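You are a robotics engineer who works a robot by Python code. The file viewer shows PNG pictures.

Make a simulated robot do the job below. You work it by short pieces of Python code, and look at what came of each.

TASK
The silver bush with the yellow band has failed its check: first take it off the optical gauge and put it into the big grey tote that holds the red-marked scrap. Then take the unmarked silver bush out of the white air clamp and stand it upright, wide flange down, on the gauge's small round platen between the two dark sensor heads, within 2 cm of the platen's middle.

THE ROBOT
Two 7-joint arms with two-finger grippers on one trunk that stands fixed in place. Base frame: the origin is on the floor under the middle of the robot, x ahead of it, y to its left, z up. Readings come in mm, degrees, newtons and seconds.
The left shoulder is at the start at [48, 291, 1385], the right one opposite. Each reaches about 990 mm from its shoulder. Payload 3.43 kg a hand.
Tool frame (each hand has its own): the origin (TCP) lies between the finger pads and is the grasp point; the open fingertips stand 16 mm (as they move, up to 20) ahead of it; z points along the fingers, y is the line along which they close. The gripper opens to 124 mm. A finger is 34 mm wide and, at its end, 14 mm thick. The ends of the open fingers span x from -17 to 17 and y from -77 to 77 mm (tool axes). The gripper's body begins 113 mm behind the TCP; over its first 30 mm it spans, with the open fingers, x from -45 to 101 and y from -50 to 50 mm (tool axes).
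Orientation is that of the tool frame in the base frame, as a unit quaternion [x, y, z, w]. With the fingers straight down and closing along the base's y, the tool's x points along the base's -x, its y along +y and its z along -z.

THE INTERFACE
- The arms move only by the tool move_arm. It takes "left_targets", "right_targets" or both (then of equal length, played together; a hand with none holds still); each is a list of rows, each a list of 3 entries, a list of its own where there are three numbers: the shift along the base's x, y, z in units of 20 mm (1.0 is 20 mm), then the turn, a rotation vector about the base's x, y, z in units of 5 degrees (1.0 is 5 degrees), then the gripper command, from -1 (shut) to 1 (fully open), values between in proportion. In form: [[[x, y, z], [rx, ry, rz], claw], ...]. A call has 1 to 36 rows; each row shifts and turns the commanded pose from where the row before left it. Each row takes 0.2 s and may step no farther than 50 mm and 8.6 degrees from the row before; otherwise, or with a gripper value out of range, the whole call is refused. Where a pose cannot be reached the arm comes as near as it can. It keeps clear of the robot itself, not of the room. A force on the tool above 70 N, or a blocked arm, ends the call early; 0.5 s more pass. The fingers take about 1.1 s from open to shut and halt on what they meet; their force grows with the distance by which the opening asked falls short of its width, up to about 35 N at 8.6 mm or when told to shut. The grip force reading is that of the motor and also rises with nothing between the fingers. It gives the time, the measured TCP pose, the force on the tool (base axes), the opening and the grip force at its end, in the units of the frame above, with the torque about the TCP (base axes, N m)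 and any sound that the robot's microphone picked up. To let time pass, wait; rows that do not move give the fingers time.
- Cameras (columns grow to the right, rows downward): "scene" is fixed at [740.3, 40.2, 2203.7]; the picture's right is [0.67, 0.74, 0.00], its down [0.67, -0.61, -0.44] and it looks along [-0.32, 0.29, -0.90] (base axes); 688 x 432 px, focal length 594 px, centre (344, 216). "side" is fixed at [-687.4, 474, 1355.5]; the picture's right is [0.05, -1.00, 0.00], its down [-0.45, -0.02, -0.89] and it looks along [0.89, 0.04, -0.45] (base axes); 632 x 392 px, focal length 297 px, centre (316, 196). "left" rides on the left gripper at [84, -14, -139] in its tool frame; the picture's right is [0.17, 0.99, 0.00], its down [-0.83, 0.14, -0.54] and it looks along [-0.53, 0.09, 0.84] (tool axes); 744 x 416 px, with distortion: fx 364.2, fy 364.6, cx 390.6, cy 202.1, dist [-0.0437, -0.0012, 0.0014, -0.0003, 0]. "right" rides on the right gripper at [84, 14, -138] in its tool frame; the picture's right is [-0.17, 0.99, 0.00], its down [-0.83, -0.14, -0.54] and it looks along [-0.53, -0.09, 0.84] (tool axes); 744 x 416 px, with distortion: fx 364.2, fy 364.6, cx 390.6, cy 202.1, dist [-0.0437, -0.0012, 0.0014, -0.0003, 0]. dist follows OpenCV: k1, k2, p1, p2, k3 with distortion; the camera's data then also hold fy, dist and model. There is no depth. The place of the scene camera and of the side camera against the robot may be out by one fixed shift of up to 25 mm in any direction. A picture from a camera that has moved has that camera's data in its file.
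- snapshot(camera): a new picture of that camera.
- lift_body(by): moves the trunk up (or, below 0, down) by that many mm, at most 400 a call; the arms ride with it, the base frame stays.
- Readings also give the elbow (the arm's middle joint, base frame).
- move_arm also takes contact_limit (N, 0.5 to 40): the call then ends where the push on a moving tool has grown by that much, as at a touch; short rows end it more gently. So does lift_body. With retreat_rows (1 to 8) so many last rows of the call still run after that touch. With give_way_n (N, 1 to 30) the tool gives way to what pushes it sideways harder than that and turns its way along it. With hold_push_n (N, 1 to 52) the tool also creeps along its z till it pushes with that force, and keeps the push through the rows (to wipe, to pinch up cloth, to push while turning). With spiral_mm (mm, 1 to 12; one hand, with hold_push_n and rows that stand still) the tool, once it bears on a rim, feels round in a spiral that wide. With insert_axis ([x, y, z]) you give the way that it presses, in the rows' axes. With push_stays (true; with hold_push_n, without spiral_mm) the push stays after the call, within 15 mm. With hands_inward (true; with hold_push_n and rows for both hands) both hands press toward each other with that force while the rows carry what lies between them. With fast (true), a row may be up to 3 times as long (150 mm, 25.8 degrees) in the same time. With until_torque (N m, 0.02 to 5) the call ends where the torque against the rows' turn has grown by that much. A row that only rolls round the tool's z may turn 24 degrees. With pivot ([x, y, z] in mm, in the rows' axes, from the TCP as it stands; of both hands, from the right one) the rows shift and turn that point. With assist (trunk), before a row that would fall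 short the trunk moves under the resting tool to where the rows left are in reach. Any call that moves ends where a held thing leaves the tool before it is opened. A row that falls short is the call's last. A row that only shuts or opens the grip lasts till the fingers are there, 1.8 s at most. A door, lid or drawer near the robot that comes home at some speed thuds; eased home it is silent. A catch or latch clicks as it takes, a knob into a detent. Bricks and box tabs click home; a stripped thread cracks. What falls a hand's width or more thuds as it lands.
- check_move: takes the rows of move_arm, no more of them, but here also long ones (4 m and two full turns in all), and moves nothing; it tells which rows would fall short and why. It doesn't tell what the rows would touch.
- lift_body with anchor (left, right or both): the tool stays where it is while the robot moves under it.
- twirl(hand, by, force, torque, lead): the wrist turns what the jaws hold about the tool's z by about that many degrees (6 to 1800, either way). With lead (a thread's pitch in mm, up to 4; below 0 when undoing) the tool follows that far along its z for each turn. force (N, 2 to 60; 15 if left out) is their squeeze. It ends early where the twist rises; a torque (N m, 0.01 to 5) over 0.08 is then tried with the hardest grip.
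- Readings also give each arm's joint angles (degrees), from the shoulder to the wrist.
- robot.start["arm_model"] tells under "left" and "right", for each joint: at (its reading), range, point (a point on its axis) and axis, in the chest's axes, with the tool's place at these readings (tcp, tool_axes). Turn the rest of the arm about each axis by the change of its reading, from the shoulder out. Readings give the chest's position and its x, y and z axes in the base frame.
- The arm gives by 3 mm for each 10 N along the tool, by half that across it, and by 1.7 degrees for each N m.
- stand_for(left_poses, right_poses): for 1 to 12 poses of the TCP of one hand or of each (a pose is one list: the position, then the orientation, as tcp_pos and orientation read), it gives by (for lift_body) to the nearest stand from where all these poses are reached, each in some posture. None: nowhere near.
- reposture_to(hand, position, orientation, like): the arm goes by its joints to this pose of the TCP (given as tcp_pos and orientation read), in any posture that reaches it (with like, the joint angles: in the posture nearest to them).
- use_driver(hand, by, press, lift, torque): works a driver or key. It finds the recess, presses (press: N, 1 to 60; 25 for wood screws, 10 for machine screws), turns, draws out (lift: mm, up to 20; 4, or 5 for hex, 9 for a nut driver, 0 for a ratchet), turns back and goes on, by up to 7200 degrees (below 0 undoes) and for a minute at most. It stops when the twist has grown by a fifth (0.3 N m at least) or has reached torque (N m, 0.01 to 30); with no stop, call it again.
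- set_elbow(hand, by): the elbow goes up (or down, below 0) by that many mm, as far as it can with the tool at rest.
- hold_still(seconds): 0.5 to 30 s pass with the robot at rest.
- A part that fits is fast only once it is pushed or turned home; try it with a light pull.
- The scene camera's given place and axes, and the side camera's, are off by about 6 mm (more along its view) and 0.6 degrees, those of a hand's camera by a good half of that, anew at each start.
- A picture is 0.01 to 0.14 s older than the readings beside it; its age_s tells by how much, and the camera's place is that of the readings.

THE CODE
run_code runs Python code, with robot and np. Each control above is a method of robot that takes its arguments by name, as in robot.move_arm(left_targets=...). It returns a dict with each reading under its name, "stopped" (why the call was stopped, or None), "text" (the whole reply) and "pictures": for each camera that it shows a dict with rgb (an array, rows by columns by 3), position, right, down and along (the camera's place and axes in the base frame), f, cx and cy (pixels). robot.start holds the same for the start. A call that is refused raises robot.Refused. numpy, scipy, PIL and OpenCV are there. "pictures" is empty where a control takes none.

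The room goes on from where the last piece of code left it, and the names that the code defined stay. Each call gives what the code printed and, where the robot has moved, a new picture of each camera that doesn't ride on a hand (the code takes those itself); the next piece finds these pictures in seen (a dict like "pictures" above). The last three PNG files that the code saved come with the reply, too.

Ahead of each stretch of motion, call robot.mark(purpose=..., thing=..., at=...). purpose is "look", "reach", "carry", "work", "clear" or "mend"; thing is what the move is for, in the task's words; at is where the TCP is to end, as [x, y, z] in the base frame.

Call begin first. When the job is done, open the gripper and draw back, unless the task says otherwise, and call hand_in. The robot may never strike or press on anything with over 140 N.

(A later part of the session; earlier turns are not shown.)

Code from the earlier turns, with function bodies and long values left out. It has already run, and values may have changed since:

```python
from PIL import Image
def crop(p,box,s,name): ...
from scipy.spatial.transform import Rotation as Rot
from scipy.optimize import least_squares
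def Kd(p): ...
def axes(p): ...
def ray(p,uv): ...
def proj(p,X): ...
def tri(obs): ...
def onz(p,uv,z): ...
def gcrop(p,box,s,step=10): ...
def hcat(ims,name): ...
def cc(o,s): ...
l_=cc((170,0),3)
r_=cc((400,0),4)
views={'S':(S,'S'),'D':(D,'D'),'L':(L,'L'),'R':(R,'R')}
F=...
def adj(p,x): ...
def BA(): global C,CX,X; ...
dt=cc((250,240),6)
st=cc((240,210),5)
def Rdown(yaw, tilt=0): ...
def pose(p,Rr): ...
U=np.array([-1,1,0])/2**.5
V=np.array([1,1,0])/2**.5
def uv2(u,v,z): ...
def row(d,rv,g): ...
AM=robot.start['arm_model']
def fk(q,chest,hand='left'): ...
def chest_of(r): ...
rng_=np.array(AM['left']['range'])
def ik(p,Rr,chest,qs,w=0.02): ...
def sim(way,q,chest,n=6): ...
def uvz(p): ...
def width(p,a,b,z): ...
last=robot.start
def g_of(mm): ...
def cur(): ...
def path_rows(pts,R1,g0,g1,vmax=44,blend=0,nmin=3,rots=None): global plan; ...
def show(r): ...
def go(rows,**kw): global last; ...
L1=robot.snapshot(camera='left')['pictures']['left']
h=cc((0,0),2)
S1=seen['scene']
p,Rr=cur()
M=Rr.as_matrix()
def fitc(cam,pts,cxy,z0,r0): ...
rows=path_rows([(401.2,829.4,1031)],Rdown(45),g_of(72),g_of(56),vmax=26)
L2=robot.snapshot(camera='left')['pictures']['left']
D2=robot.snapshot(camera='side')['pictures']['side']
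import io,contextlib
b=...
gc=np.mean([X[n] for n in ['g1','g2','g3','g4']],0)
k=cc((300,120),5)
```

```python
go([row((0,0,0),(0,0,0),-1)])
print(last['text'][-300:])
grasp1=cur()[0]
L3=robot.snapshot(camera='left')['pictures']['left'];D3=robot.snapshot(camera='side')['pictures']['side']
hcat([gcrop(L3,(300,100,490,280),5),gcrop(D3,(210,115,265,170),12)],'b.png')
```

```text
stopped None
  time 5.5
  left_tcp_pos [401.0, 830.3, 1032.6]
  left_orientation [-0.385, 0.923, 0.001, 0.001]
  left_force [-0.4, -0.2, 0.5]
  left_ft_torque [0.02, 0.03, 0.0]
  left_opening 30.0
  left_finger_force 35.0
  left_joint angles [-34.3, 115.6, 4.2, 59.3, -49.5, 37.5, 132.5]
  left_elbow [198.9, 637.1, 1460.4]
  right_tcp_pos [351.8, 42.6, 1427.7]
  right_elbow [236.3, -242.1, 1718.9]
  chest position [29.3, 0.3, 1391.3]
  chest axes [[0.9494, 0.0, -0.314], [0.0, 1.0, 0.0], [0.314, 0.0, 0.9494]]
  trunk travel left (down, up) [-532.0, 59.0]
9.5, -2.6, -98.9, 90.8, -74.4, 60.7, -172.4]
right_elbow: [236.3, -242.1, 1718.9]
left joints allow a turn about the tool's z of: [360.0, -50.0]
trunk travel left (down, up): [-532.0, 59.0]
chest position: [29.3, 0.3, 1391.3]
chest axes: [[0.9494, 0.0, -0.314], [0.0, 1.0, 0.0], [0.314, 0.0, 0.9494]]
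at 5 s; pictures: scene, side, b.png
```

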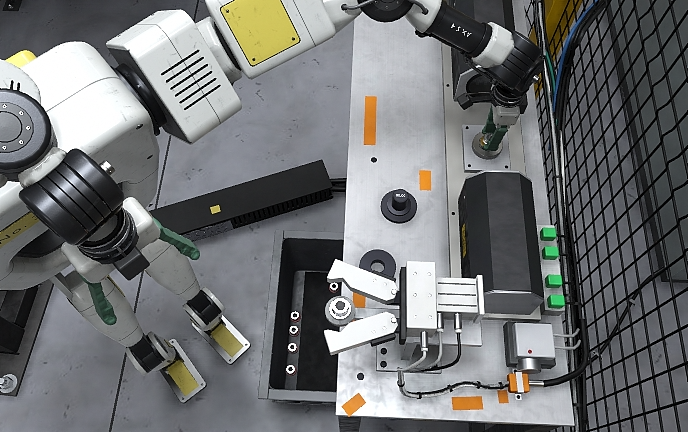

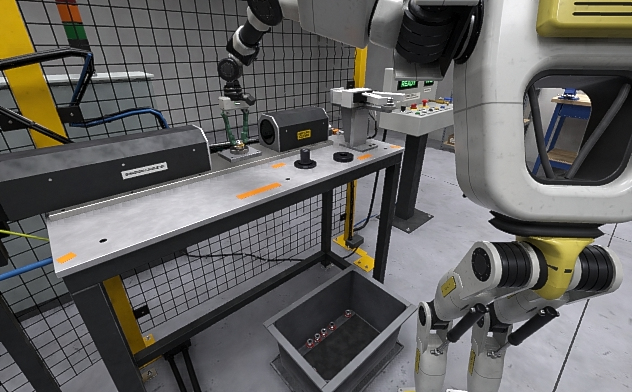

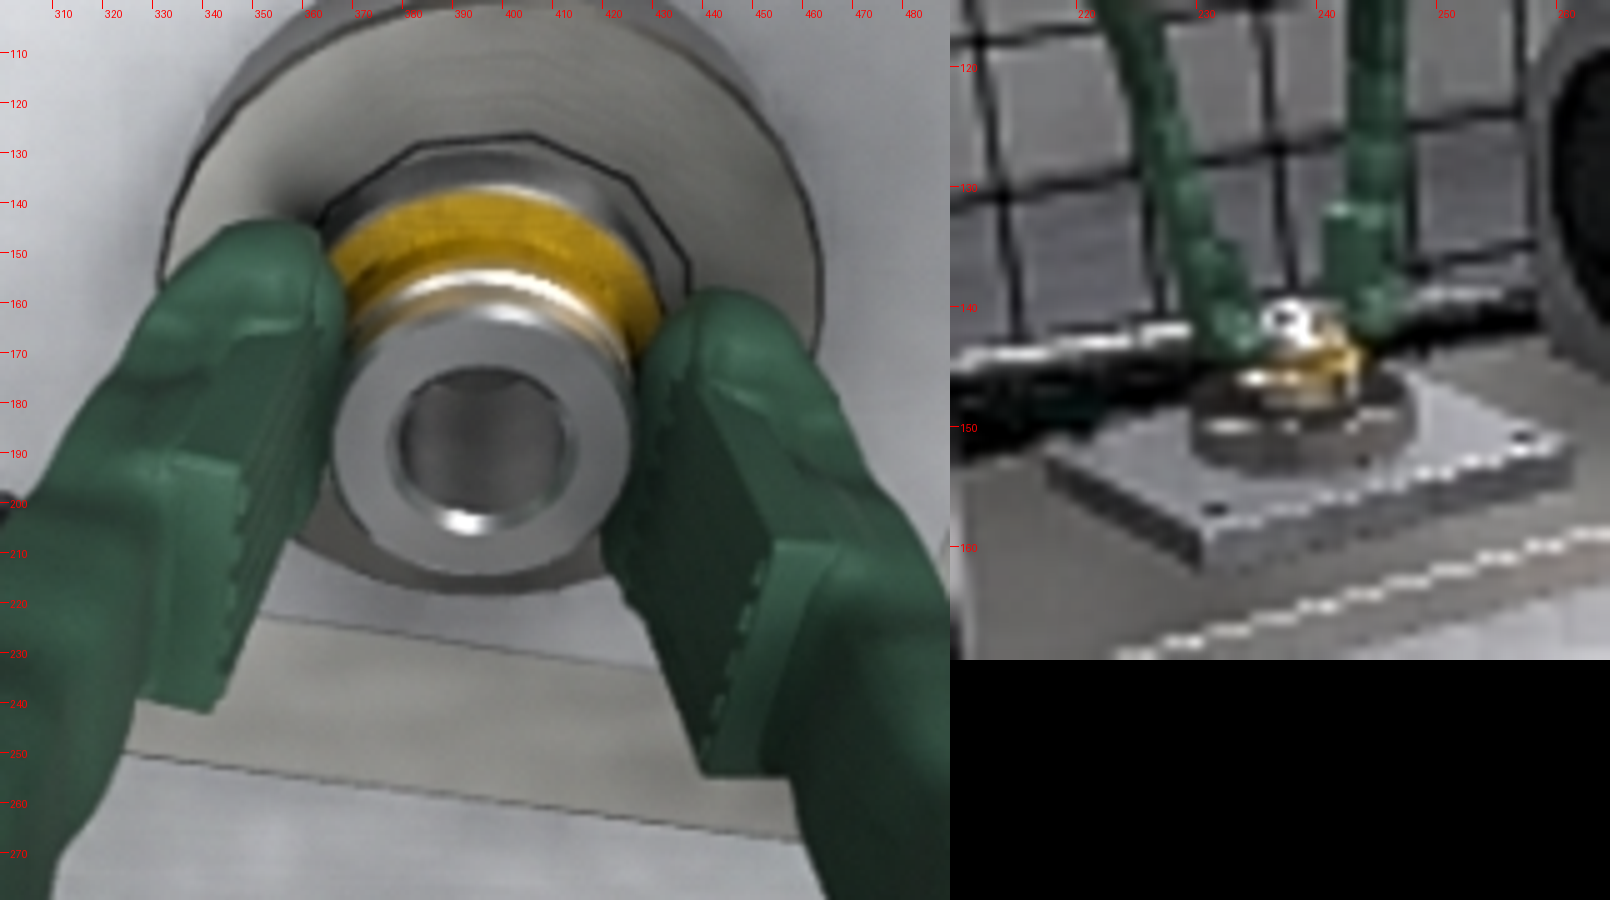

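```python
for q_ in [(333.5,285.5),(294.5,315),(293,329),(292,346.5),(290,368.5)]: print('scrap',uvz(onz(C['S'],q_,33)))
print('mat',[uvz(onz(C['S'],st(*a),8)) for a in [(327,310),(281,893),(275,305)]],[uvz(onz(C['D'],dt(*a),8)) for a in [(632,442),(320,693)]])
print('rim',[uvz(tri([(C['S'],st(*a)),(C['D'],dt(*b))])[0]) for a,b in [((217,141),(465,850)),((143,894),(943,405))]],uvz(tri([(C['R'],r_(345,245)),(C['D'],dt(618,182))])[0]))
p=cur()[0]
way=[p+[0,0,65],uv2(335,720,1095),uv2(510,410,1075),uv2(470,410,760),uv2(200,465,510)]
q=sim([(w,Rdown(45)) for w in way],np.array(last['left_joint angles']),chest_of(last))
rows=path_rows(way,Rdown(45),-1,-1,vmax=47,blend=[40,100,110,150]);print(len(rows))
print(robot.check_move(left_targets=rows)['text'])
def simplan(q,chest):
    for p,Rr in plan:
        q,e=ik(p,Rr,chest,q);pts,_=fk(q,chest)
        seg=np.vstack([np.linspace(pts[i],pts[i+1],12) for i in range(1,7)])
        dv=np.maximum(540-seg@V,0);dz=np.maximum(np.maximum(seg[:,2]-953,880-seg[:,2]),0)
        print(uvz(p),q.round(),round(e,1),'elb',uvz(pts[3]),'table',np.hypot(dv,dz).min().round())
    return q
q=simplan(np.array(last['left_joint angles']),chest_of(last))
```

```text
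scrap [265.3 491.3  33. ]
scrap [142.2 350.8  33. ]
scrap [ 88.5 349.5  33. ]
scrap [ 23.1 351.2  33. ]
scrap [-56.9 350.5  33. ]
mat [array([326.9, 375.1,   8. ]), array([-120.6,  374.5,    8. ]), array([329.2, 333.9,   8. ])] [array([-150.4,  591. ,    8. ]), array([230.4, 591.8,   8. ])]
rim [array([349. , 310.1, 278.9]), array([-169. ,  310.3,  271. ])] [-170.1  651.8  273.1]
[ 401.  830. 1098.] [-24. 118.  -1.  60. -57.  40. 128.] err 0.0 elbow [ 193.  631. 1498.] v 583
[ 272.  746. 1095.] [ 31. 117. -44. 100. -57.  21. 138.] err 0.0 elbow [  37.  643. 1543.] v 481
[ -71.  651. 1075.] [  47.  147. -110.  128.  -17.   12.  114.] err 0.0 elbow [-107.  526. 1650.] v 297
[-42. 622. 760.] [  56.   88. -147.  102.   20.  -14.  132.] err 0.0 elbow [  48.  675. 1342.] v 511
[187. 470. 510.] [  50.   39. -130.   61.   -3.  -12.  166.] err 0.0 elbow [ 196.  517. 1108.] v 504
28
every row is in reach
[ 303.6  870.7 1044.5] [-31. 116.   3.  60. -51.  37. 132.] 0.0 elb [ 310.6  590.4 1469.6] table 92.0
[ 304.2  867.6 1076.8] [-25. 117.  -0.  61. -55.  38. 130.] 0.0 elb [ 315.2  583.5 1488.1] table 124.0
[ 311.6  831.9 1096.9] [ -8. 114.  -8.  72. -61.  31. 129.] 0.0 elb [ 355.3  557.2 1507. ] table 144.0
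[ 321.2  786.8 1096.1] [ 11. 113. -24.  84. -61.  26. 133.] 0.0 elb [ 393.1  526.4 1519.8] table 143.0
[ 334.   742.4 1094.9] [ 25. 117. -39.  95. -56.  23. 137.] 0.0 elb [ 415.8  495.8 1540.7] table 142.0
[ 350.7  699.5 1093.1] [ 33. 121. -50. 104. -51.  21. 139.] 0.0 elb [ 431.5  465.4 1560.9] table 140.0
[ 370.6  657.9 1090.9] [ 39. 125. -60. 111. -47.  19. 139.] 0.0 elb [ 443.3  435.3 1578.1] table 138.0
[ 392.9  617.5 1088.4] [ 43. 130. -68. 116. -43.  18. 138.] 0.0 elb [ 452.5  405.4 1592.4] table 135.0
[ 415.5  577.4 1085.8] [ 46. 134. -76. 120. -39.  16. 135.] 0.0 elb [ 459.6  375.5 1604.1] table 133.0
[ 438.2  537.2 1083.2] [ 49. 138. -84. 124. -36.  14. 131.] 0.0 elb [ 464.9  345.4 1613.3] table 130.0
[ 460.8  497.1 1080.3] [ 52. 142. -91. 126. -34.  12. 126.] 0.0 elb [ 468.9  315.4 1620. ] table 134.0
[ 481.8  457.9 1068.7] [  55.  144. -100.  127.  -31.   10.  120.] 0.0 elb [ 475.1  290.6 1618.6] table 142.0
[ 495.9  426.6 1038.8] [  58.  144. -109.  127.  -28.    6.  115.] 0.0 elb [ 489.3  280.5 1601.2] table 142.0
[498.7 412.1 995.5] [  63.  139. -117.  125.  -25.    1.  113.] 0.0 elb [ 508.   288.5 1568.7] table 135.0
[494.1 410.  949.7] [  68.  134. -124.  123.  -23.   -4.  112.] 0.0 elb [ 523.4  307.2 1530. ] table 130.0
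[488.2 410.  903.9] [  74.  128. -131.  119.  -20.   -7.  112.] 0.0 elb [ 532.9  328.4 1489.5] table 130.0
[479.5 410.7 858.6] [  81.  122. -140.  115.  -16.  -10.  113.] 0.0 elb [ 536.2  351.2 1448.2] table 129.0
[466.  412.5 814.5] [  71.  105. -147.  111.    3.  -12.  122.] 0.0 elb [ 495.6  448.7 1413. ] table 128.0
[447.7 415.5 772.3] [  63.   92. -147.  107.   13.  -15.  130.] 0.0 elb [ 454.5  502.2 1361.5] table 125.0
[424.3 419.8 732.8] [  59.   82. -147.  103.   16.  -18.  137.] 0.0 elb [ 422.1  525.9 1315.7] table 120.0
[396.6 425.1 696.3] [  57.   75. -145.   99.   15.  -20.  142.] 0.0 elb [ 393.   537.7 1277.3] table 107.0
[365.1 431.4 663.1] [  56.   69. -142.   94.   13.  -21.  148.] 0.0 elb [ 365.3  543.5 1245. ] table 90.0
[331.7 438.2 632. ] [  56.   63. -140.   90.    9.  -21.  152.] 0.0 elb [ 337.6  545.3 1216.2] table 72.0
[298.2 445.  600.9] [  55.   57. -138.   85.    6.  -21.  157.] 0.0 elb [ 309.3  542.7 1188.4] table 59.0
[264.7 451.8 569.9] [  54.   51. -135.   78.    3.  -19.  161.] 0.0 elb [ 280.6  535.4 1161.2] table 49.0
[232.4 458.4 540. ] [  52.   45. -133.   71.   -0.  -16.  164.] 0.0 elb [ 252.7  523.1 1135.1] table 45.0
[208.7 463.2 518. ] [  51.   41. -132.   64.   -2.  -13.  166.] 0.0 elb [ 231.8  510.3 1115.7] table 47.0
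[200. 465. 510.] [  51.   39. -131.   61.   -3.  -12.  166.] 0.0 elb [ 224.   504.6 1108.5] table 48.0
at 5 s; pictures: scene, side
```

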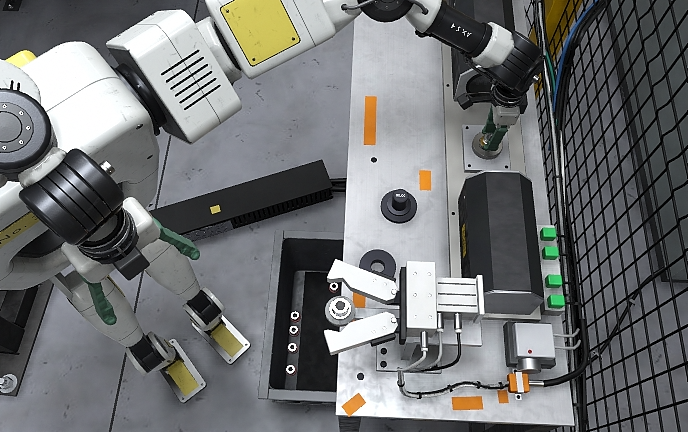

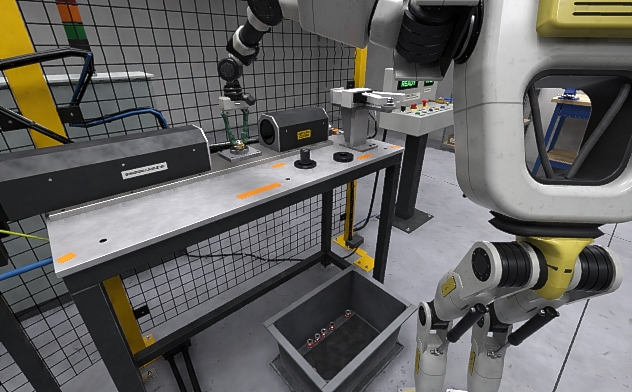

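```python
m_=AM['left'];PT=np.array(m_['point']);AX=np.array(m_['axis']);AX/=np.linalg.norm(AX,axis=1)[:,None];AT=np.array(m_['at'])
def rod(a,t):
    K=np.array([[0,-a[2],a[1]],[a[2],0,-a[0]],[-a[1],a[0],0]]);return np.eye(3)+np.sin(t)*K+(1-np.cos(t))*K@K
def fkJ(q,chest):
    cp,ca=chest;Rm=np.array(ca).T.copy();t=cp.copy();pts=[];ax=[]
    for i in range(7):
        pts.append(Rm@PT[i]+t);ax.append(Rm@AX[i]);Ri=rod(AX[i],np.radians(q[i]-AT[i]));t=t+Rm@(PT[i]-Ri@PT[i]);Rm=Rm@Ri
    e=Rm@np.array(m_['tcp'])+t;pts=np.array(pts);ax=np.array(ax)
    return np.vstack([pts,e]),Rm@np.array(m_['tool_axes']).T,np.vstack([np.cross(ax,e-pts).T,300*ax.T])
def step(q,p,Rr,chest):
    for it in range(8):
        pts,Rt,J=fkJ(q,chest);e=np.r_[p-pts[-1],300*(Rr*Rot.from_matrix(Rt).inv()).as_rotvec()]
        n=np.linalg.norm(e)
        if n<.3:break
        e=e*min(1,20/n)
        q=np.clip(q+np.degrees(J.T@np.linalg.solve(J@J.T+25*np.eye(6),e)),rng_[:,0],rng_[:,1])
    return q,n,pts
def clear(pts):
    seg=np.vstack([np.linspace(pts[i],pts[i+1],12) for i in range(1,7)])
    dv=np.maximum(540-seg@V,0);dz=np.maximum(np.maximum(seg[:,2]-953,880-seg[:,2]),0);return np.hypot(dv,dz).min()
def evalplan(q,chest,verbose=False):
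    mm=1e9;cl=1e9;em=0
    for p,Rr in plan:
        q,e,pts=step(q,p,Rr,chest);mm=min(mm,(q-rng_[:,0]).min(),(rng_[:,1]-q).min());cl=min(cl,clear(pts)) if p@V<560 else cl;em=max(em,e)
        if verbose: print(uvz(p),q.round(),round(e,1),'elb',uvz(pts[3]),round(clear(pts)))
    return q.round(),uvz(pts[3]),round(mm),round(cl),round(em,1)
qn=np.array(last['left_joint angles']);ch=chest_of(last);p=cur()[0]
for up in (420,470,530,600):
  for yaws in [(45,45,45),(20,20,45),(0,0,45),(0,20,90),(45,70,90),(70,70,70),(70,100,135),(20,0,0)]:
    way=[p+[0,0,65],uv2(335,720,1095),uv2(up,420,1075),uv2(up-30,420,760),uv2(170,450,510)]
    rows=path_rows(way,None,-1,-1,vmax=47,blend=[40,100,110,150],rots=[Rdown(45),Rdown(45)]+[Rdown(y) for y in yaws])
    print(up,yaws,len(rows),*evalplan(qn,ch))
```

```text
420 (45, 45, 45) 26 [  53.   36. -134.   63.   -4.  -15.  171.] [ 200.5  505.3 1105.8] 0 49 87.7
420 (20, 20, 45) 26 [  51.   37. -129.   63.   -6.  -15.  167.] [ 212.5  502.7 1104.8] 0 50 60.0
420 (0, 0, 45) 28 [  49.   38. -125.   63.   -7.  -15.  164.] [ 221.2  500.1 1103.9] 0 51 41.7
420 (0, 20, 90) 34 [ 29.  43. -81.  62. -18. -21. 172.] [ 293.2  454.3 1087.5] 0 57 77.9
420 (45, 70, 90) 26 [ 31.  43. -85.  63. -17. -20. 172.] [ 288.9  461.4 1091. ] 0 52 109.4
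420 (70, 70, 70) 26 [  39.   42. -100.   63.  -14.  -18.  172.] [ 266.4  477.3 1095.4] 0 46 116.3
420 (70, 100, 135) 26 [ 38.  50. -99.  74. -14. -22. 172.] [ 304.6  497.3 1129.4] 0 18 360.9
420 (20, 0, 0) 26 [  53.   36. -134.   63.   -4.  -15.  125.] [ 201.6  505.1 1105.8] 0 49 51.6
470 (45, 45, 45) 27 [  54.   35. -136.   63.   -4.  -15.  172.] [ 195.8  506.1 1106.1] 0 0 265.5
470 (20, 20, 45) 27 [  52.   37. -131.   63.   -5.  -15.  168.] [ 206.7  504.1 1105.3] 0 0 219.4
470 (0, 0, 45) 28 [  50.   38. -127.   63.   -7.  -15.  165.] [ 217.1  501.4 1104.3] 0 13 175.4
470 (0, 20, 90) 34 [ 29.  42. -81.  62. -18. -21. 172.] [ 293.5  453.8 1087.3] 0 0 196.9
470 (45, 70, 90) 27 [  41.   44. -105.   65.  -13.  -18.  172.] [ 266.   490.3 1106.4] 0 0 334.5
470 (70, 70, 70) 27 [  40.   42. -104.   63.  -13.  -17.  172.] [ 258.2  482.9 1097.5] 0 0 328.7
470 (70, 100, 135) 27 [  65.   54. -124.   92.  -20.  -41.  172.] [ 262.7  569.6 1205.3] 0 0 506.2
470 (20, 0, 0) 27 [  53.   36. -135.   63.   -4.  -15.  126.] [ 198.6  505.7 1106. ] 0 3 180.5
530 (45, 45, 45) 29 [  89.   66. -147.  104.   12.  -36.  151.] [ 317.4  590.3 1312.1] 0 0 568.6
530 (20, 20, 45) 29 [  54.   35. -136.   63.   -4.  -15.  172.] [ 195.4  506.2 1106.1] 0 0 450.0
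530 (0, 0, 45) 29 [  52.   37. -132.   63.   -5.  -15.  169.] [ 205.4  504.3 1105.4] 0 0 378.3
530 (0, 20, 90) 34 [  74.   54. -139.   95.   -3.  -39.  172.] [ 257.8  586.4 1237.3] 0 0 555.3
530 (45, 70, 90) 29 [ 155.  138. -147.  105.  -26.  -45.  139.] [ 484.1  310.6 1169.1] 0 0 541.3
530 (70, 70, 70) 29 [ 144.  119. -147.  112.  -14.  -39.  139.] [ 504.   394.9 1263.4] 0 0 654.5
530 (70, 100, 135) 29 [ 164.  147. -147.   94.  -30.  -50.  163.] [ 439.5  289.6 1111.1] 0 0 456.4
530 (20, 0, 0) 29 [  54.   35. -137.   63.   -3.  -15.  128.] [ 192.8  506.5 1106.3] 0 0 339.3
600 (45, 45, 45) 31 [ 161.  147. -147.   94.  -29.  -45.   81.] [ 448.8  280.3 1119. ] 0 0 455.6
600 (20, 20, 45) 31 [ 161.  147. -147.   96.  -28.  -46.   80.] [ 451.8  277.3 1121.7] 0 0 459.6
600 (0, 0, 45) 31 [ 158.  144. -147.  102.  -27.  -47.   84.] [ 466.1  286.4 1139.4] 0 0 504.7
600 (0, 20, 90) 33 [ 168.  147. -147.   91.  -32.  -56.  107.] [ 424.5  304.6 1100.2] 0 0 460.5
600 (45, 70, 90) 31 [ 166.  147. -147.   91.  -32.  -51.  116.] [ 431.5  297.6 1105.1] 0 0 450.8
600 (70, 70, 70) 31 [ 164.  147. -147.   91.  -30.  -47.  102.] [ 440.2  289.  1111.7] 0 0 451.5
600 (70, 100, 135) 31 [ 168.  147. -147.   90.  -33.  -54.  156.] [ 425.6  303.6 1100.9] 0 0 452.2
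600 (20, 0, 0) 31 [ 119.   91. -147.  113.    7.  -37.   87.] [ 439.6  517.1 1358.9] 0 0 653.0
at 5 s; pictures: none, as the robot has not moved
```

```python
def ik_el(p,Rr,chest,qs,el,w=0.05):
    def f(q):
        pts,Rt,_=fkJ(q,chest); return np.r_[pts[-1]-p,300*(Rot.from_matrix(Rt)*Rr.inv()).as_rotvec(),w*.2*(pts[3]-el),0.001*(q-qs)]
    o=least_squares(f,np.clip(qs,rng_[:,0]+.1,rng_[:,1]-.1),bounds=(rng_[:,0],rng_[:,1]),max_nfev=300)
    return o.x,np.linalg.norm(o.fun[:6])
def fk(q,chest,_old=fk,hand='left'):
    if hand!='left': return _old(q,chest,hand)
    a,b,_=fkJ(q,chest);return a,b
def jl(qa,qb,chest,verbose=False):
    cl=1e9;tl=0;dev=0;pa=fk(qa,chest)[0][-1];pb=fk(qb,chest)[0][-1];d=(pb-pa)/np.linalg.norm(pb-pa)
    for t in np.linspace(0,1,16):
        pts,Rt=fk(qa+(qb-qa)*t,chest);c=clear(pts);cl=min(cl,c);ti=np.degrees(np.arccos(min(1,-Rt[2,2])));tl=max(tl,ti);dev=max(dev,np.linalg.norm(np.cross(pts[-1]-pa,d)))
        if verbose: print(uvz(pts[-1]),'wrist',uvz(pts[5]),'elb',uvz(pts[3]),round(c),round(ti))
    return round(cl),round(tl),round(dev)
def runplan(q,chest):
    mm=1e9;em=0;cl=1e9
    for p,Rr in plan:
        q,e=ik(p,Rr,chest,q);mm=min(mm,(q-rng_[:,0]).min(),(rng_[:,1]-q).min());em=max(e,em);cl=min(cl,clear(fk(q,chest)[0]))
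    return q,round(mm),round(em,1),round(cl)
fin={}
for nm,el in [('side',uv2(600,350,1050)),('back',uv2(500,100,1000))]:
    for yaw in (45,0):
        qf,e=ik_el(uv2(170,465,500),Rdown(yaw),ch,np.array([10,40,-50,60,-20,-25,110.]),el);fin[nm,yaw]=qf;print(nm,yaw,qf.round(),round(e,2),uvz(fk(qf,ch)[0][3]),clear(fk(qf,ch)[0]))
for mid in [[uv2(480,420,1040)],[uv2(490,410,1050),uv2(490,400,900)],[uv2(490,410,1050),uv2(480,400,780)],[uv2(430,420,1035),uv2(420,410,850)]]:
    way=[p+[0,0,50],uv2(335,720,1075)]+mid
    rows=path_rows(way,Rdown(45),-1,-1,vmax=47,blend=[40,100,110,150])
    qm,*r=runplan(qn,ch);print([uvz(m) for m in mid],qm.round(),r)
    for k_,qf in fin.items(): print('   ',k_,jl(qm,qf,ch))
```

```text
side 45 [ 11.  31. -30.  56. -26. -30.  95.] 0.04 [ 314.3  357.5 1045.9] 93.05916680403891
side 0 [ 11.  31. -30.  56. -26. -30.  50.] 0.04 [ 314.3  357.6 1045.9] 93.00334500568937
back 45 [  5.  14.   7.  57. -21. -42.  56.] 0.04 [ 282.2  269.6 1016.2] 129.51132277508316
back 0 [  5.  14.   7.  57. -21. -42.  11.] 0.04 [ 282.3  269.6 1016.2] 129.4556968028204
[array([ 480.,  420., 1040.])] [  52.  142. -109.  130.  -21.    5.  117.] [5, np.float64(0.0), 91]
    ('side', 45) (0, 14, 254)
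    ('side', 0) (0, 14, 254)
    ('back', 45) (0, 31, 385)
    ('back', 0) (0, 31, 385)
[array([ 490.,  410., 1050.]), array([490., 400., 900.])] [  68.  124. -133.  119.  -11.   -7.  113.] [7, np.float64(0.0), 92]
    ('side', 45) (0, 15, 252)
    ('side', 0) (0, 15, 252)
    ('back', 45) (0, 30, 376)
    ('back', 0) (0, 30, 376)
[array([ 490.,  410., 1050.]), array([480., 400., 780.])] [  56.   91. -147.  105.   20.  -13.  129.] [0, np.float64(0.0), 91]
    ('side', 45) (20, 14, 129)
    ('side', 0) (20, 14, 129)
    ('back', 45) (12, 28, 253)
    ('back', 0) (12, 28, 253)
[array([ 430.,  420., 1035.]), array([420., 410., 850.])] [  61.  108. -132.  122.   -2.  -18.  124.] [10, np.float64(0.0), 91]
    ('side', 45) (0, 15, 191)
    ('side', 0) (0, 15, 190)
    ('back', 45) (0, 29, 334)
    ('back', 0) (0, 29, 334)
at 5 s; pictures: none, as the robot has not moved
```

```python
import time
def step(q,p,Rr,chest):
    Rm=Rr.as_matrix()
    for it in range(12):
        pts,Rt,J=fkJ(q,chest);E=Rm@Rt.T;e=np.r_[p-pts[-1],150*np.array([E[2,1]-E[1,2],E[0,2]-E[2,0],E[1,0]-E[0,1]])]
        n=np.linalg.norm(e)
        if n<.7:break
        e=e*min(1,25/n);J=J.copy()
        for _ in range(3):
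            dq=np.degrees(J.T@np.linalg.solve(J@J.T+25*np.eye(6),e))
            bad=((q+dq>rng_[:,1])|(q+dq<rng_[:,0]))&(np.abs(J).sum(0)>0)
            if not bad.any():break
            J[:,bad]=0
        q=np.clip(q+dq,rng_[:,0],rng_[:,1])
    return q,n,pts
def evalplan(q,chest,verbose=False):
    mm=1e9;cl=1e9;em=0;sp=0;tot=0
    for p,Rr in plan:
        q1,e,pts=step(q,p,Rr,chest);sp=max(sp,np.abs(q1-q).max());tot+=np.linalg.norm(q1-q);q=q1;mm=min(mm,(q-rng_[:,0]).min(),(rng_[:,1]-q).min());cl=min(cl,clear(pts)) if p@V<700 else cl;em=max(em,e)
        if verbose: print(uvz(p),q.round(),round(e,1),'wr',uvz(pts[5]),'elb',uvz(pts[3]),round(clear(pts)))
    return q.round(),uvz(pts[3]),round(mm),round(cl),round(em,1),round(sp),round(tot)
def lean(tv,tu,yaw=45): # fingers lean toward +V by tv, toward +U by tu
    return Rot.from_rotvec(np.radians(-tv*U+tu*V))*Rdown(yaw)
out=[];t0=time.time()
for up in (300,380,460,540):
 for tv in (0,20,40):
  for tu in (-40,-20,0,20):
    way=[p+[0,0,50],uv2(320,720,1070),uv2(up,440,1040),uv2(up-20,430,800),uv2(170,465,500)]
    rows=path_rows(way,None,-1,-1,vmax=47,blend=[40,100,90,150],rots=[Rdown(45),lean(tv/3,0),lean(tv,tu),lean(tv*.7,tu*.7),Rdown(45)])
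    r=evalplan(qn,ch)
    if r[4]<5: print(up,tv,tu,len(rows),*r)
print(time.time()-t0)
```

```text
300 0 -40 24 [  51.   35. -131.   58.   -5.  -11.  168.] [ 202.4  497.1 1098.4] 4 43 0.5 26 408
300 0 -20 24 [  52.   35. -133.   58.   -5.  -11.  170.] [ 198.7  498.2 1099.1] 2 42 0.6 24 372
380 0 -20 25 [  52.   35. -134.   58.   -4.  -11.  171.] [ 196.2  498.6 1099.2] 0 42 0.7 24 390
380 0 0 25 [  48.   37. -122.   58.   -8.  -12.  162.] [ 219.1  492.7 1096.8] 6 44 0.6 24 348
460 0 0 26 [  52.   35. -133.   58.   -5.  -11.  170.] [ 198.8  498.1 1098.9] 1 42 0.7 24 372
460 0 20 26 [  42.   40. -108.   58.  -12.  -13.  152.] [ 243.8  481.6 1092.4] 6 47 0.7 24 328
540 0 0 28 [  47.   38. -120.   58.   -9.  -12.  161.] [ 223.4  491.1 1096.1] 8 47 0.7 32 387
540 0 20 28 [  49.   37. -126.   58.   -7.  -12.  165.] [ 212.   494.9 1097.6] 7 43 0.7 24 349
2.8820600509643555
at 5 s; pictures: none, as the robot has not moved
```

```python
for end in [uv2(400,405,720),uv2(370,400,640),uv2(330,400,560),uv2(300,400,520)]:
    way=[p+[0,0,50],uv2(325,720,1072),uv2(425,415,1040),uv2(415,405,800),end]
    rows=path_rows(way,Rdown(45),-1,-1,vmax=45,blend=[40,100,70,150])
    r=evalplan(qn,ch);print(uvz(end),len(rows),*r)
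    for k_,qf in fin.items(): print('   ',k_,jl(r[0],qf,ch))
evalplan(qn,ch,True)
print(robot.check_move(left_targets=rows)['text'])
```

```text
[400. 405. 720.] 21 [  59.   78. -147.  104.   17.  -22.  139.] [ 406.2  533.4 1294.5] 0 100 0.7 22 314
    ('side', 45) (44, 14, 118)
    ('side', 0) (44, 14, 118)
    ('back', 45) (37, 27, 253)
    ('back', 0) (37, 27, 253)
[370. 400. 640.] 22 [  51.   63. -143.   91.   18.  -24.  150.] [ 351.4  534.6 1211.4] 1 100 0.7 24 335
    ('side', 45) (78, 12, 69)
    ('side', 0) (78, 12, 69)
    ('back', 45) (79, 22, 176)
    ('back', 0) (79, 22, 176)
[330. 400. 560.] 24 [  46.   50. -140.   76.   14.  -21.  160.] [ 301.1  510.2 1141.2] 0 86 0.7 24 359
    ('side', 45) (86, 8, 52)
    ('side', 0) (86, 8, 52)
    ('back', 45) (86, 17, 116)
    ('back', 0) (86, 17, 116)
[300. 400. 520.] 25 [  43.   44. -136.   67.   10.  -18.  164.] [ 276.3  488.8 1108.7] 1 84 0.7 24 372
    ('side', 45) (87, 6, 65)
    ('side', 0) (87, 6, 65)
    ('back', 45) (87, 14, 115)
    ('back', 0) (87, 14, 115)
[ 303.6  870.6 1044.2] [-31. 116.   3.  60. -51.  37. 132.] 0.3 wr [ 303.5  869.9 1289.2] elb [ 310.9  590.3 1469.4] 91
[ 305.1  859.6 1072.9] [-23. 115.  -1.  64. -56.  35. 130.] 0.1 wr [ 305.   859.  1317.8] elb [ 324.9  579.4 1488. ] 120
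[ 311.   818.3 1078.9] [ -4. 110.  -8.  75. -64.  26. 129.] 0.0 wr [ 310.8  817.8 1323.9] elb [ 373.2  551.9 1491.7] 126
[ 317.7  774.  1075.7] [ 20. 107. -25.  86. -68.  18. 131.] 0.0 wr [ 317.5  773.5 1320.8] elb [ 416.3  522.2 1484.1] 123
[ 326.5  730.2 1072.2] [ 34. 111. -42.  97. -63.  17. 136.] 0.0 wr [ 326.3  729.7 1317.2] elb [ 437.8  493.4 1504.2] 119
[ 337.5  686.8 1068.2] [ 41. 116. -53. 106. -57.  15. 140.] 0.0 wr [ 337.3  686.4 1313.2] elb [ 451.   465.9 1527.1] 115
[ 350.1  644.  1064. ] [ 45. 121. -62. 114. -52.  13. 141.] 0.0 wr [ 349.9  643.6 1309. ] elb [ 461.2  438.7 1546.1] 111
[ 363.9  601.5 1059.6] [ 48. 125. -69. 121. -47.  10. 141.] 0.0 wr [ 363.7  601.1 1304.6] elb [ 469.1  411.7 1561.9] 107
[ 377.8  559.1 1055.1] [ 51. 130. -77. 126. -43.   8. 140.] 0.0 wr [ 377.6  558.7 1300.1] elb [ 475.3  384.7 1575.1] 102
[ 391.7  516.6 1050.7] [ 53. 134. -84. 131. -39.   4. 137.] 0.0 wr [ 391.5  516.3 1295.7] elb [ 480.2  357.2 1585.8] 100
[ 405.6  474.2 1045.9] [ 55. 137. -92. 135. -36.   1. 132.] 0.0 wr [ 405.4  473.9 1291. ] elb [ 484.4  328.8 1593.7] 114
[ 417.6  435.3 1028.7] [  58.  139. -101.  137.  -32.   -3.  127.] 0.7 wr [ 417.   434.8 1273.8] elb [ 492.4  309.6 1588.8] 129
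[422.4 414.5 990.1] [  62.  135. -111.  136.  -28.   -9.  123.] 0.0 wr [ 422.3  414.3 1235.1] elb [ 507.9  316.2 1559.4] 131
[421.1 411.1 945.4] [  67.  129. -120.  132.  -24.  -14.  121.] 0.0 wr [ 421.   410.8 1190.5] elb [ 519.8  339.2 1519.8] 129
[418.8 409.2 900.7] [  72.  123. -128.  128.  -19.  -17.  120.] 0.0 wr [ 418.8  409.  1145.7] elb [ 524.6  365.3 1479.8] 131
[413.8 407.6 856.1] [  77.  115. -138.  123.  -13.  -20.  121.] 0.0 wr [ 413.8  407.4 1101.1] elb [ 520.7  396.5 1439.4] 132
[405.8 406.1 812. ] [  68.  101. -142.  118.    2.  -21.  126.] 0.7 wr [ 406.   406.  1057.5] elb [ 481.9  469.7 1400. ] 134
[395.  404.9 768.4] [  65.   89. -146.  113.   10.  -23.  132.] 0.0 wr [ 395.   404.8 1013.5] elb [ 444.1  511.6 1349.2] 135
[381.9 403.8 725.5] [  60.   79. -146.  107.   14.  -24.  138.] 0.0 wr [381.9 403.7 970.5] elb [ 407.1  534.1 1299.4] 135
[366.8 402.9 683.3] [  57.   70. -145.  100.   16.  -25.  145.] 0.0 wr [366.7 402.9 928.3] elb [ 374.3  541.8 1254.1] 119
[350.  402.2 641.7] [  53.   63. -143.   93.   15.  -25.  150.] 0.0 wr [349.9 402.1 886.7] elb [ 345.6  539.3 1213.5] 103
[332.9 401.4 600.2] [  50.   56. -141.   86.   14.  -24.  155.] 0.0 wr [332.9 401.4 845.2] elb [ 320.   529.1 1176. ] 90
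[316.5 400.7 560.1] [  47.   50. -139.   77.   12.  -22.  160.] 0.0 wr [316.4 400.7 805.1] elb [ 297.3  512.5 1141.8] 84
[304.4 400.2 530.7] [  44.   45. -137.   70.   10.  -19.  163.] 0.1 wr [304.3 400.2 775.8] elb [ 281.8  496.  1117.5] 85
[300. 400. 520.] [  43.   44. -136.   67.   10.  -18.  164.] 0.4 wr [299.8 399.8 765.2] elb [ 276.3  488.8 1108.7] 87
every row is in reach
at 5 s; pictures: scene, side
```

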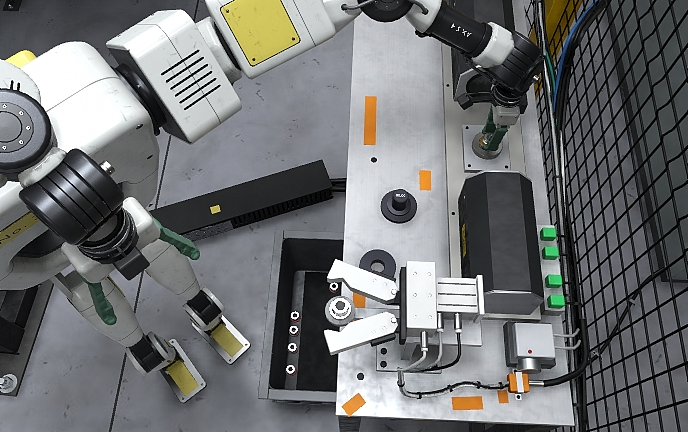

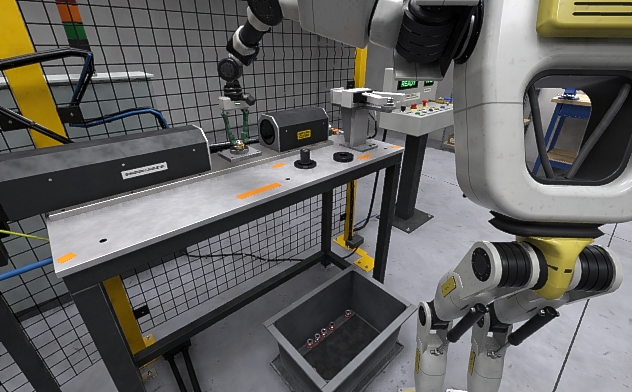

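```python
way=[p+[0,0,52],uv2(325,720,1075),uv2(425,412,1045),uv2(415,398,820),uv2(378,385,650)]
rows=path_rows(way,Rdown(45),-1,-1,vmax=42,blend=[36,100,70,150])
print(len(rows),evalplan(qn,ch),robot.check_move(left_targets=rows)['text'])
robot.mark(purpose='carry',thing='silver bush with the yellow band',at=[float(a) for a in uv2(150,465,42).round()])
go(rows)
print(uvz(last['left_tcp_pos']),uvz(last['left_elbow']))
L4=robot.snapshot(camera='left')['pictures']['left']
Image.fromarray(L4['rgb']).resize((1488,832),Image.BICUBIC).save('a.png')
```

```text
24 (array([  49.,   65., -143.,   94.,   20.,  -25.,  147.]), array([ 360.4,  531.4, 1215.5]), 2, 105, np.float64(0.7), 20, 344) every row is in reach
stopped None
  time 10.9
  left_tcp_pos [2.5, 537.9, 650.1]
  left_orientation [-0.383, 0.924, -0.003, 0.0]
  left_force [-0.7, 0.6, -0.7]
  left_ft_torque [0.0, -0.03, 0.01]
  left_opening 30.0
  left_finger_force 34.6
  left_joint angles [35.5, 69.4, -122.2, 94.1, 14.5, -23.4, 140.1]
  left_elbow [83.0, 642.8, 1225.9]
  right_tcp_pos [352.2, 42.7, 1427.6]
  right_elbow [239.4, -240.9, 1718.1]
  chest position [29.7, -0.7, 1391.1]
  chest axes [[0.9488, 0.0, -0.3158], [-0.0001, 1.0, -0.0001], [0.3158, 0.0001, 0.9488]]
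  trunk travel left (down, up) [-532.0, 59.0]
[378.6 382.1 650.1] [ 395.8  513.2 1225.9]
at 11 s; pictures: scene, side, a.png
```

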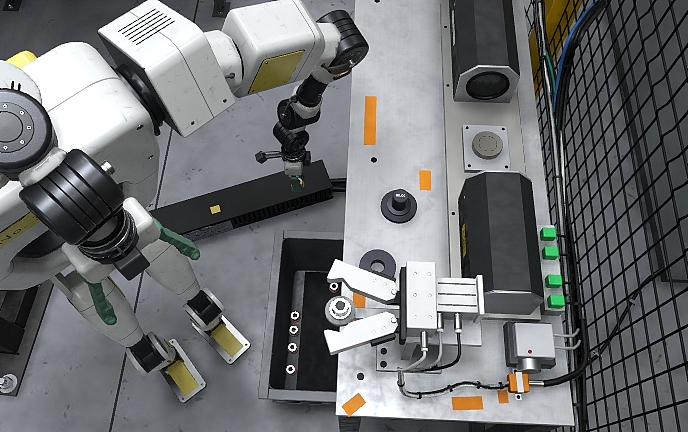

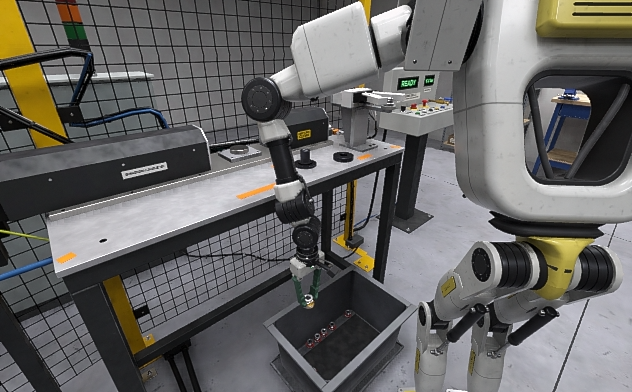

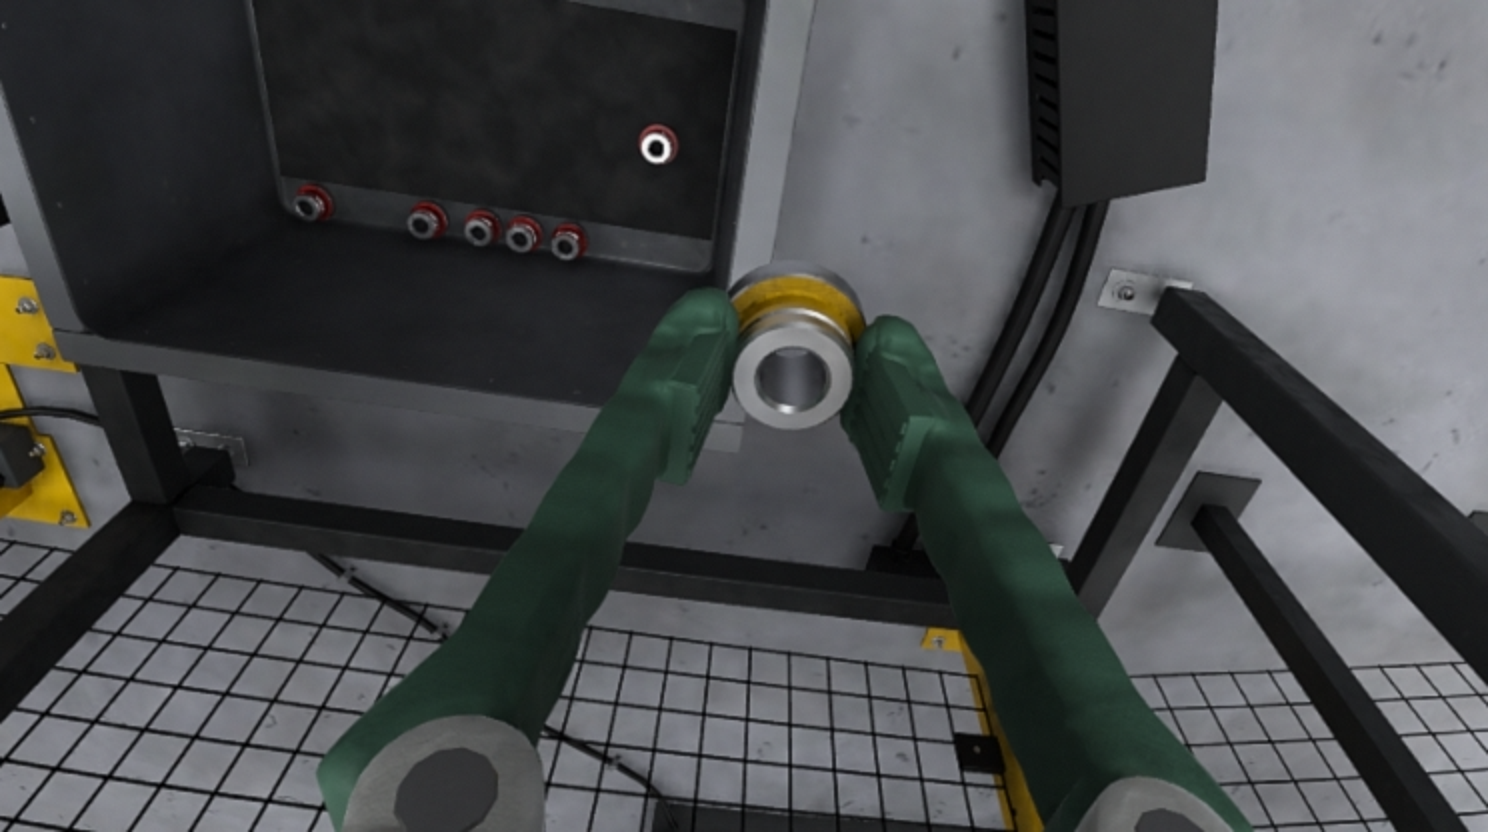

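```python
qn=np.array(last['left_joint angles']);ch=chest_of(last)
views['L4']=(L4,'L')
F['sc0']=dict(S=st(470,381),L4=h(656,148))
F['sc1']=dict(R=r_(299,122),D=dt(589,431),L=l_(590,169),L4=h(307,206))
F['sc2']=dict(L=l_(669,111),D=dt(492,505),L4=h(423,223))
F['sc5']=dict(L=l_(772,33),D=dt(360,607),L4=h(566,245))
def BAq(pref):
    with contextlib.redirect_stdout(io.StringIO()) as b: BA()
    print('\n'.join(l for l in b.getvalue().split('\n') if l.startswith(pref)))
BAq(('cost','sc','yb','cb','hole'))
print([uvz(X[n]) for n in ('sc0','sc1','sc2','sc5')])
for tg in [uv2(150,460,495),uv2(150,460,475),uv2(150,440,475)]:
  for el in [uv2(600,450,1050),uv2(600,350,1050),uv2(600,250,1050)]:
    qf,e=ik_el(tg,Rdown(45),ch,np.array([10,40,-50,60,-20,-25,110.]),el);print(uvz(tg),qf.round(),round(e,2),uvz(fk(qf,ch)[0][3]),jl(qn,qf,ch))
```

```text
cost 35.17503580195718 {'S': array([ 6.16, -3.31,  0.22,  0.03, -0.21, -0.16]), 'D': array([ 0.22, -5.82,  3.52,  0.44,  0.06,  0.33]), 'L': array([-8.04, -2.23, -6.38,  0.08, -0.4 , -0.21]), 'R': array([-0.59,  0.73,  1.71, -0.1 ,  0.04, -0.07])}
hole1 [231.1 618.3 950.6] [2.  1.6 3.6] {'S': [0.2, 0.3], 'L': [-0.0, -0.1], 'D': [-0.1, 0.3]}
hole2 [590.2 235.  950.5] [2.7 2.  3.6] {'S': [-0.1, 0.1], 'R': [0.1, -0.1], 'D': [0.0, 0.1]}
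ybush [ 402.3  827.7 1028.1] [2.2 1.8 3.4] {'S': [-0.2, -0.1], 'L': [0.4, 0.2], 'D': [0.3, 0.2], 'L1': [2.1, 0.3], 'L2': [-0.7, -0.3]}
cbush [ 501.9  260.  1177.5] [2.3 2.  3.4] {'S': [-0.0, -0.1], 'R': [-0.2, -0.0], 'D': [-1.1, -0.3]}
sc0 [161.3 532.1  30.9] [ 3.5  2.9 10.3] {'S': [0.1, -0.0], 'L4': [-0.0, -0.0]}
sc1 [514.8 353.3  17.5] [4.5 2.7 6.4] {'R': [-0.2, -0.1], 'D': [-0.2, -0.1], 'L': [0.0, 0.1], 'L4': [0.0, 0.0]}
sc2 [427.2 443.2  15.3] [4.3 2.8 6.8] {'L': [-0.2, -0.1], 'D': [-0.1, 0.2], 'L4': [-0.0, 0.1]}
sc5 [315.5 554.7  17.8] [3.8 2.9 7. ] {'L': [0.0, -0.1], 'D': [-0.2, 0.3], 'L4': [-0.2, 0.1]}
[array([262.2, 490.3,  30.9]), array([-114.2,  613.9,   17.5]), array([ 11.3, 615.5,  15.3]), array([169.2, 615.3,  17.8])]
[150. 460. 495.] [ 17.  33. -45.  55. -24. -26. 107.] 0.04 [ 296.8  385.9 1050.3] (76, 8, 41)
[150. 460. 495.] [ 12.  29. -31.  55. -25. -31.  95.] 0.05 [ 299.8  356.1 1039.9] (78, 11, 58)
[150. 460. 495.] [  9.  24. -18.  55. -24. -35.  82.] 0.05 [ 296.2  326.  1029.9] (79, 14, 81)
[150. 460. 475.] [ 19.  30. -46.  46. -23. -23. 104.] 0.06 [ 272.7  381.2 1040.2] (71, 10, 60)
[150. 460. 475.] [ 15.  26. -32.  46. -23. -27.  92.] 0.06 [ 275.5  355.7 1031.7] (70, 13, 82)
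[150. 460. 475.] [ 12.  22. -18.  47. -22. -31.  79.] 0.06 [ 272.8  330.  1023.4] (69, 16, 109)
[150. 440. 475.] [ 18.  30. -48.  50. -21. -24. 106.] 0.05 [ 281.6  375.3 1040.6] (83, 9, 56)
[150. 440. 475.] [ 13.  27. -34.  50. -21. -28.  94.] 0.05 [ 285.2  348.3 1032.3] (85, 12, 76)
[150. 440. 475.] [ 10.  22. -21.  50. -21. -32.  81.] 0.05 [ 282.8  320.5 1024.1] (86, 15, 102)
at 11 s; pictures: none, as the robot has not moved
```

```python
tg=uv2(150,442,492)
qf,e=ik_el(tg,Rdown(45),ch,np.array([10,40,-50,60,-20,-25,110.]),uv2(600,370,1050));print(qf.round(),jl(qn,qf,ch,True))
last=robot.reposture_to(hand='left',position=[float(a) for a in tg],orientation=[float(a) for a in Rdown(45).as_quat()],like=[float(a) for a in qf]);show(last)
print(uvz(last['left_tcp_pos']),uvz(last['left_elbow']))
L5=robot.snapshot(camera='left')['pictures']['left']
Image.fromarray(L5['rgb']).resize((1488,832),Image.BICUBIC).save('a.png')
```

```text
[378.4 381.2 650.6] wrist [379.3 381.8 895.6] elb [ 396.9  509.5 1226. ] 130 0
[344.9 396.4 630.2] wrist [351.9 390.9 875.1] elb [ 388.9  505.7 1209.2] 117 2
[311.9 410.4 612.3] wrist [324.4 399.1 856.7] elb [ 381.   500.8 1192.9] 108 4
[280.1 423.4 596.7] wrist [297.2 406.5 840.5] elb [ 373.2  494.7 1177.1] 100 6
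[250.2 435.4 583.2] wrist [271.  413.4 826.3] elb [ 365.7  487.6 1161.8] 94 7
[222.8 446.3 571.6] wrist [246.3 419.8 814. ] elb [ 358.4  479.5 1147.2] 92 8
[198.4 456.  561.5] wrist [223.4 425.8 803.4] elb [ 351.4  470.4 1133.2] 90 9
[177.6 464.4 552.7] wrist [202.9 431.3 794.1] elb [ 344.7  460.5 1119.9] 90 10
[160.6 471.2 544.7] wrist [185.1 436.5 785.9] elb [ 338.4  449.7 1107.4] 91 10
[147.7 476.1 537.2] wrist [170.3 441.  778.6] elb [ 332.3  438.2 1095.6] 90 10
[138.9 478.7 529.9] wrist [158.7 444.8 771.7] elb [ 326.7  426.  1084.5] 90 9
[134.2 478.6 522.6] wrist [150.4 447.5 765.1] elb [ 321.4  413.1 1074.3] 91 8
[133.3 475.3 515.1] wrist [145.4 449.  758.4] elb [ 316.4  399.6 1064.8] 94 7
[136.  468.3 507.5] wrist [143.9 448.8 751.6] elb [ 311.9  385.5 1056.2] 99 5
[141.8 457.3 499.7] wrist [145.5 446.6 744.5] elb [ 307.7  370.9 1048.3] 105 3
[150. 442. 492.] wrist [150.1 442.  737. ] elb [ 303.8  355.8 1041.3] 113 0
[ 12.  30. -36.  56. -23. -30.  99.] (90, 10, 54)
stopped None
  time 15.1
  left_tcp_pos [206.9, 417.9, 492.1]
  left_orientation [-0.382, 0.924, 0.001, -0.002]
  left_force [-0.6, 0.1, -0.9]
  left_ft_torque [0.03, -0.01, 0.02]
  left_opening 30.0
  left_finger_force 35.3
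  left_joint angles [11.7, 29.3, -33.7, 55.7, -23.5, -30.8, 96.9]
  left_elbow [35.6, 460.4, 1041.0]
  right_tcp_pos [351.9, 42.7, 1427.8]
  right_elbow [239.4, -240.9, 1718.1]
  chest position [29.4, -0.7, 1391.3]
  chest axes [[0.949, 0.0, -0.3152], [0.0, 1.0, -0.0001], [0.3152, 0.0001, 0.949]]
  trunk travel left (down, up) [-532.0, 59.0]
[149.2 441.8 492.1] [ 300.4  350.7 1041. ]
at 15 s; pictures: scene, side, a.png
```

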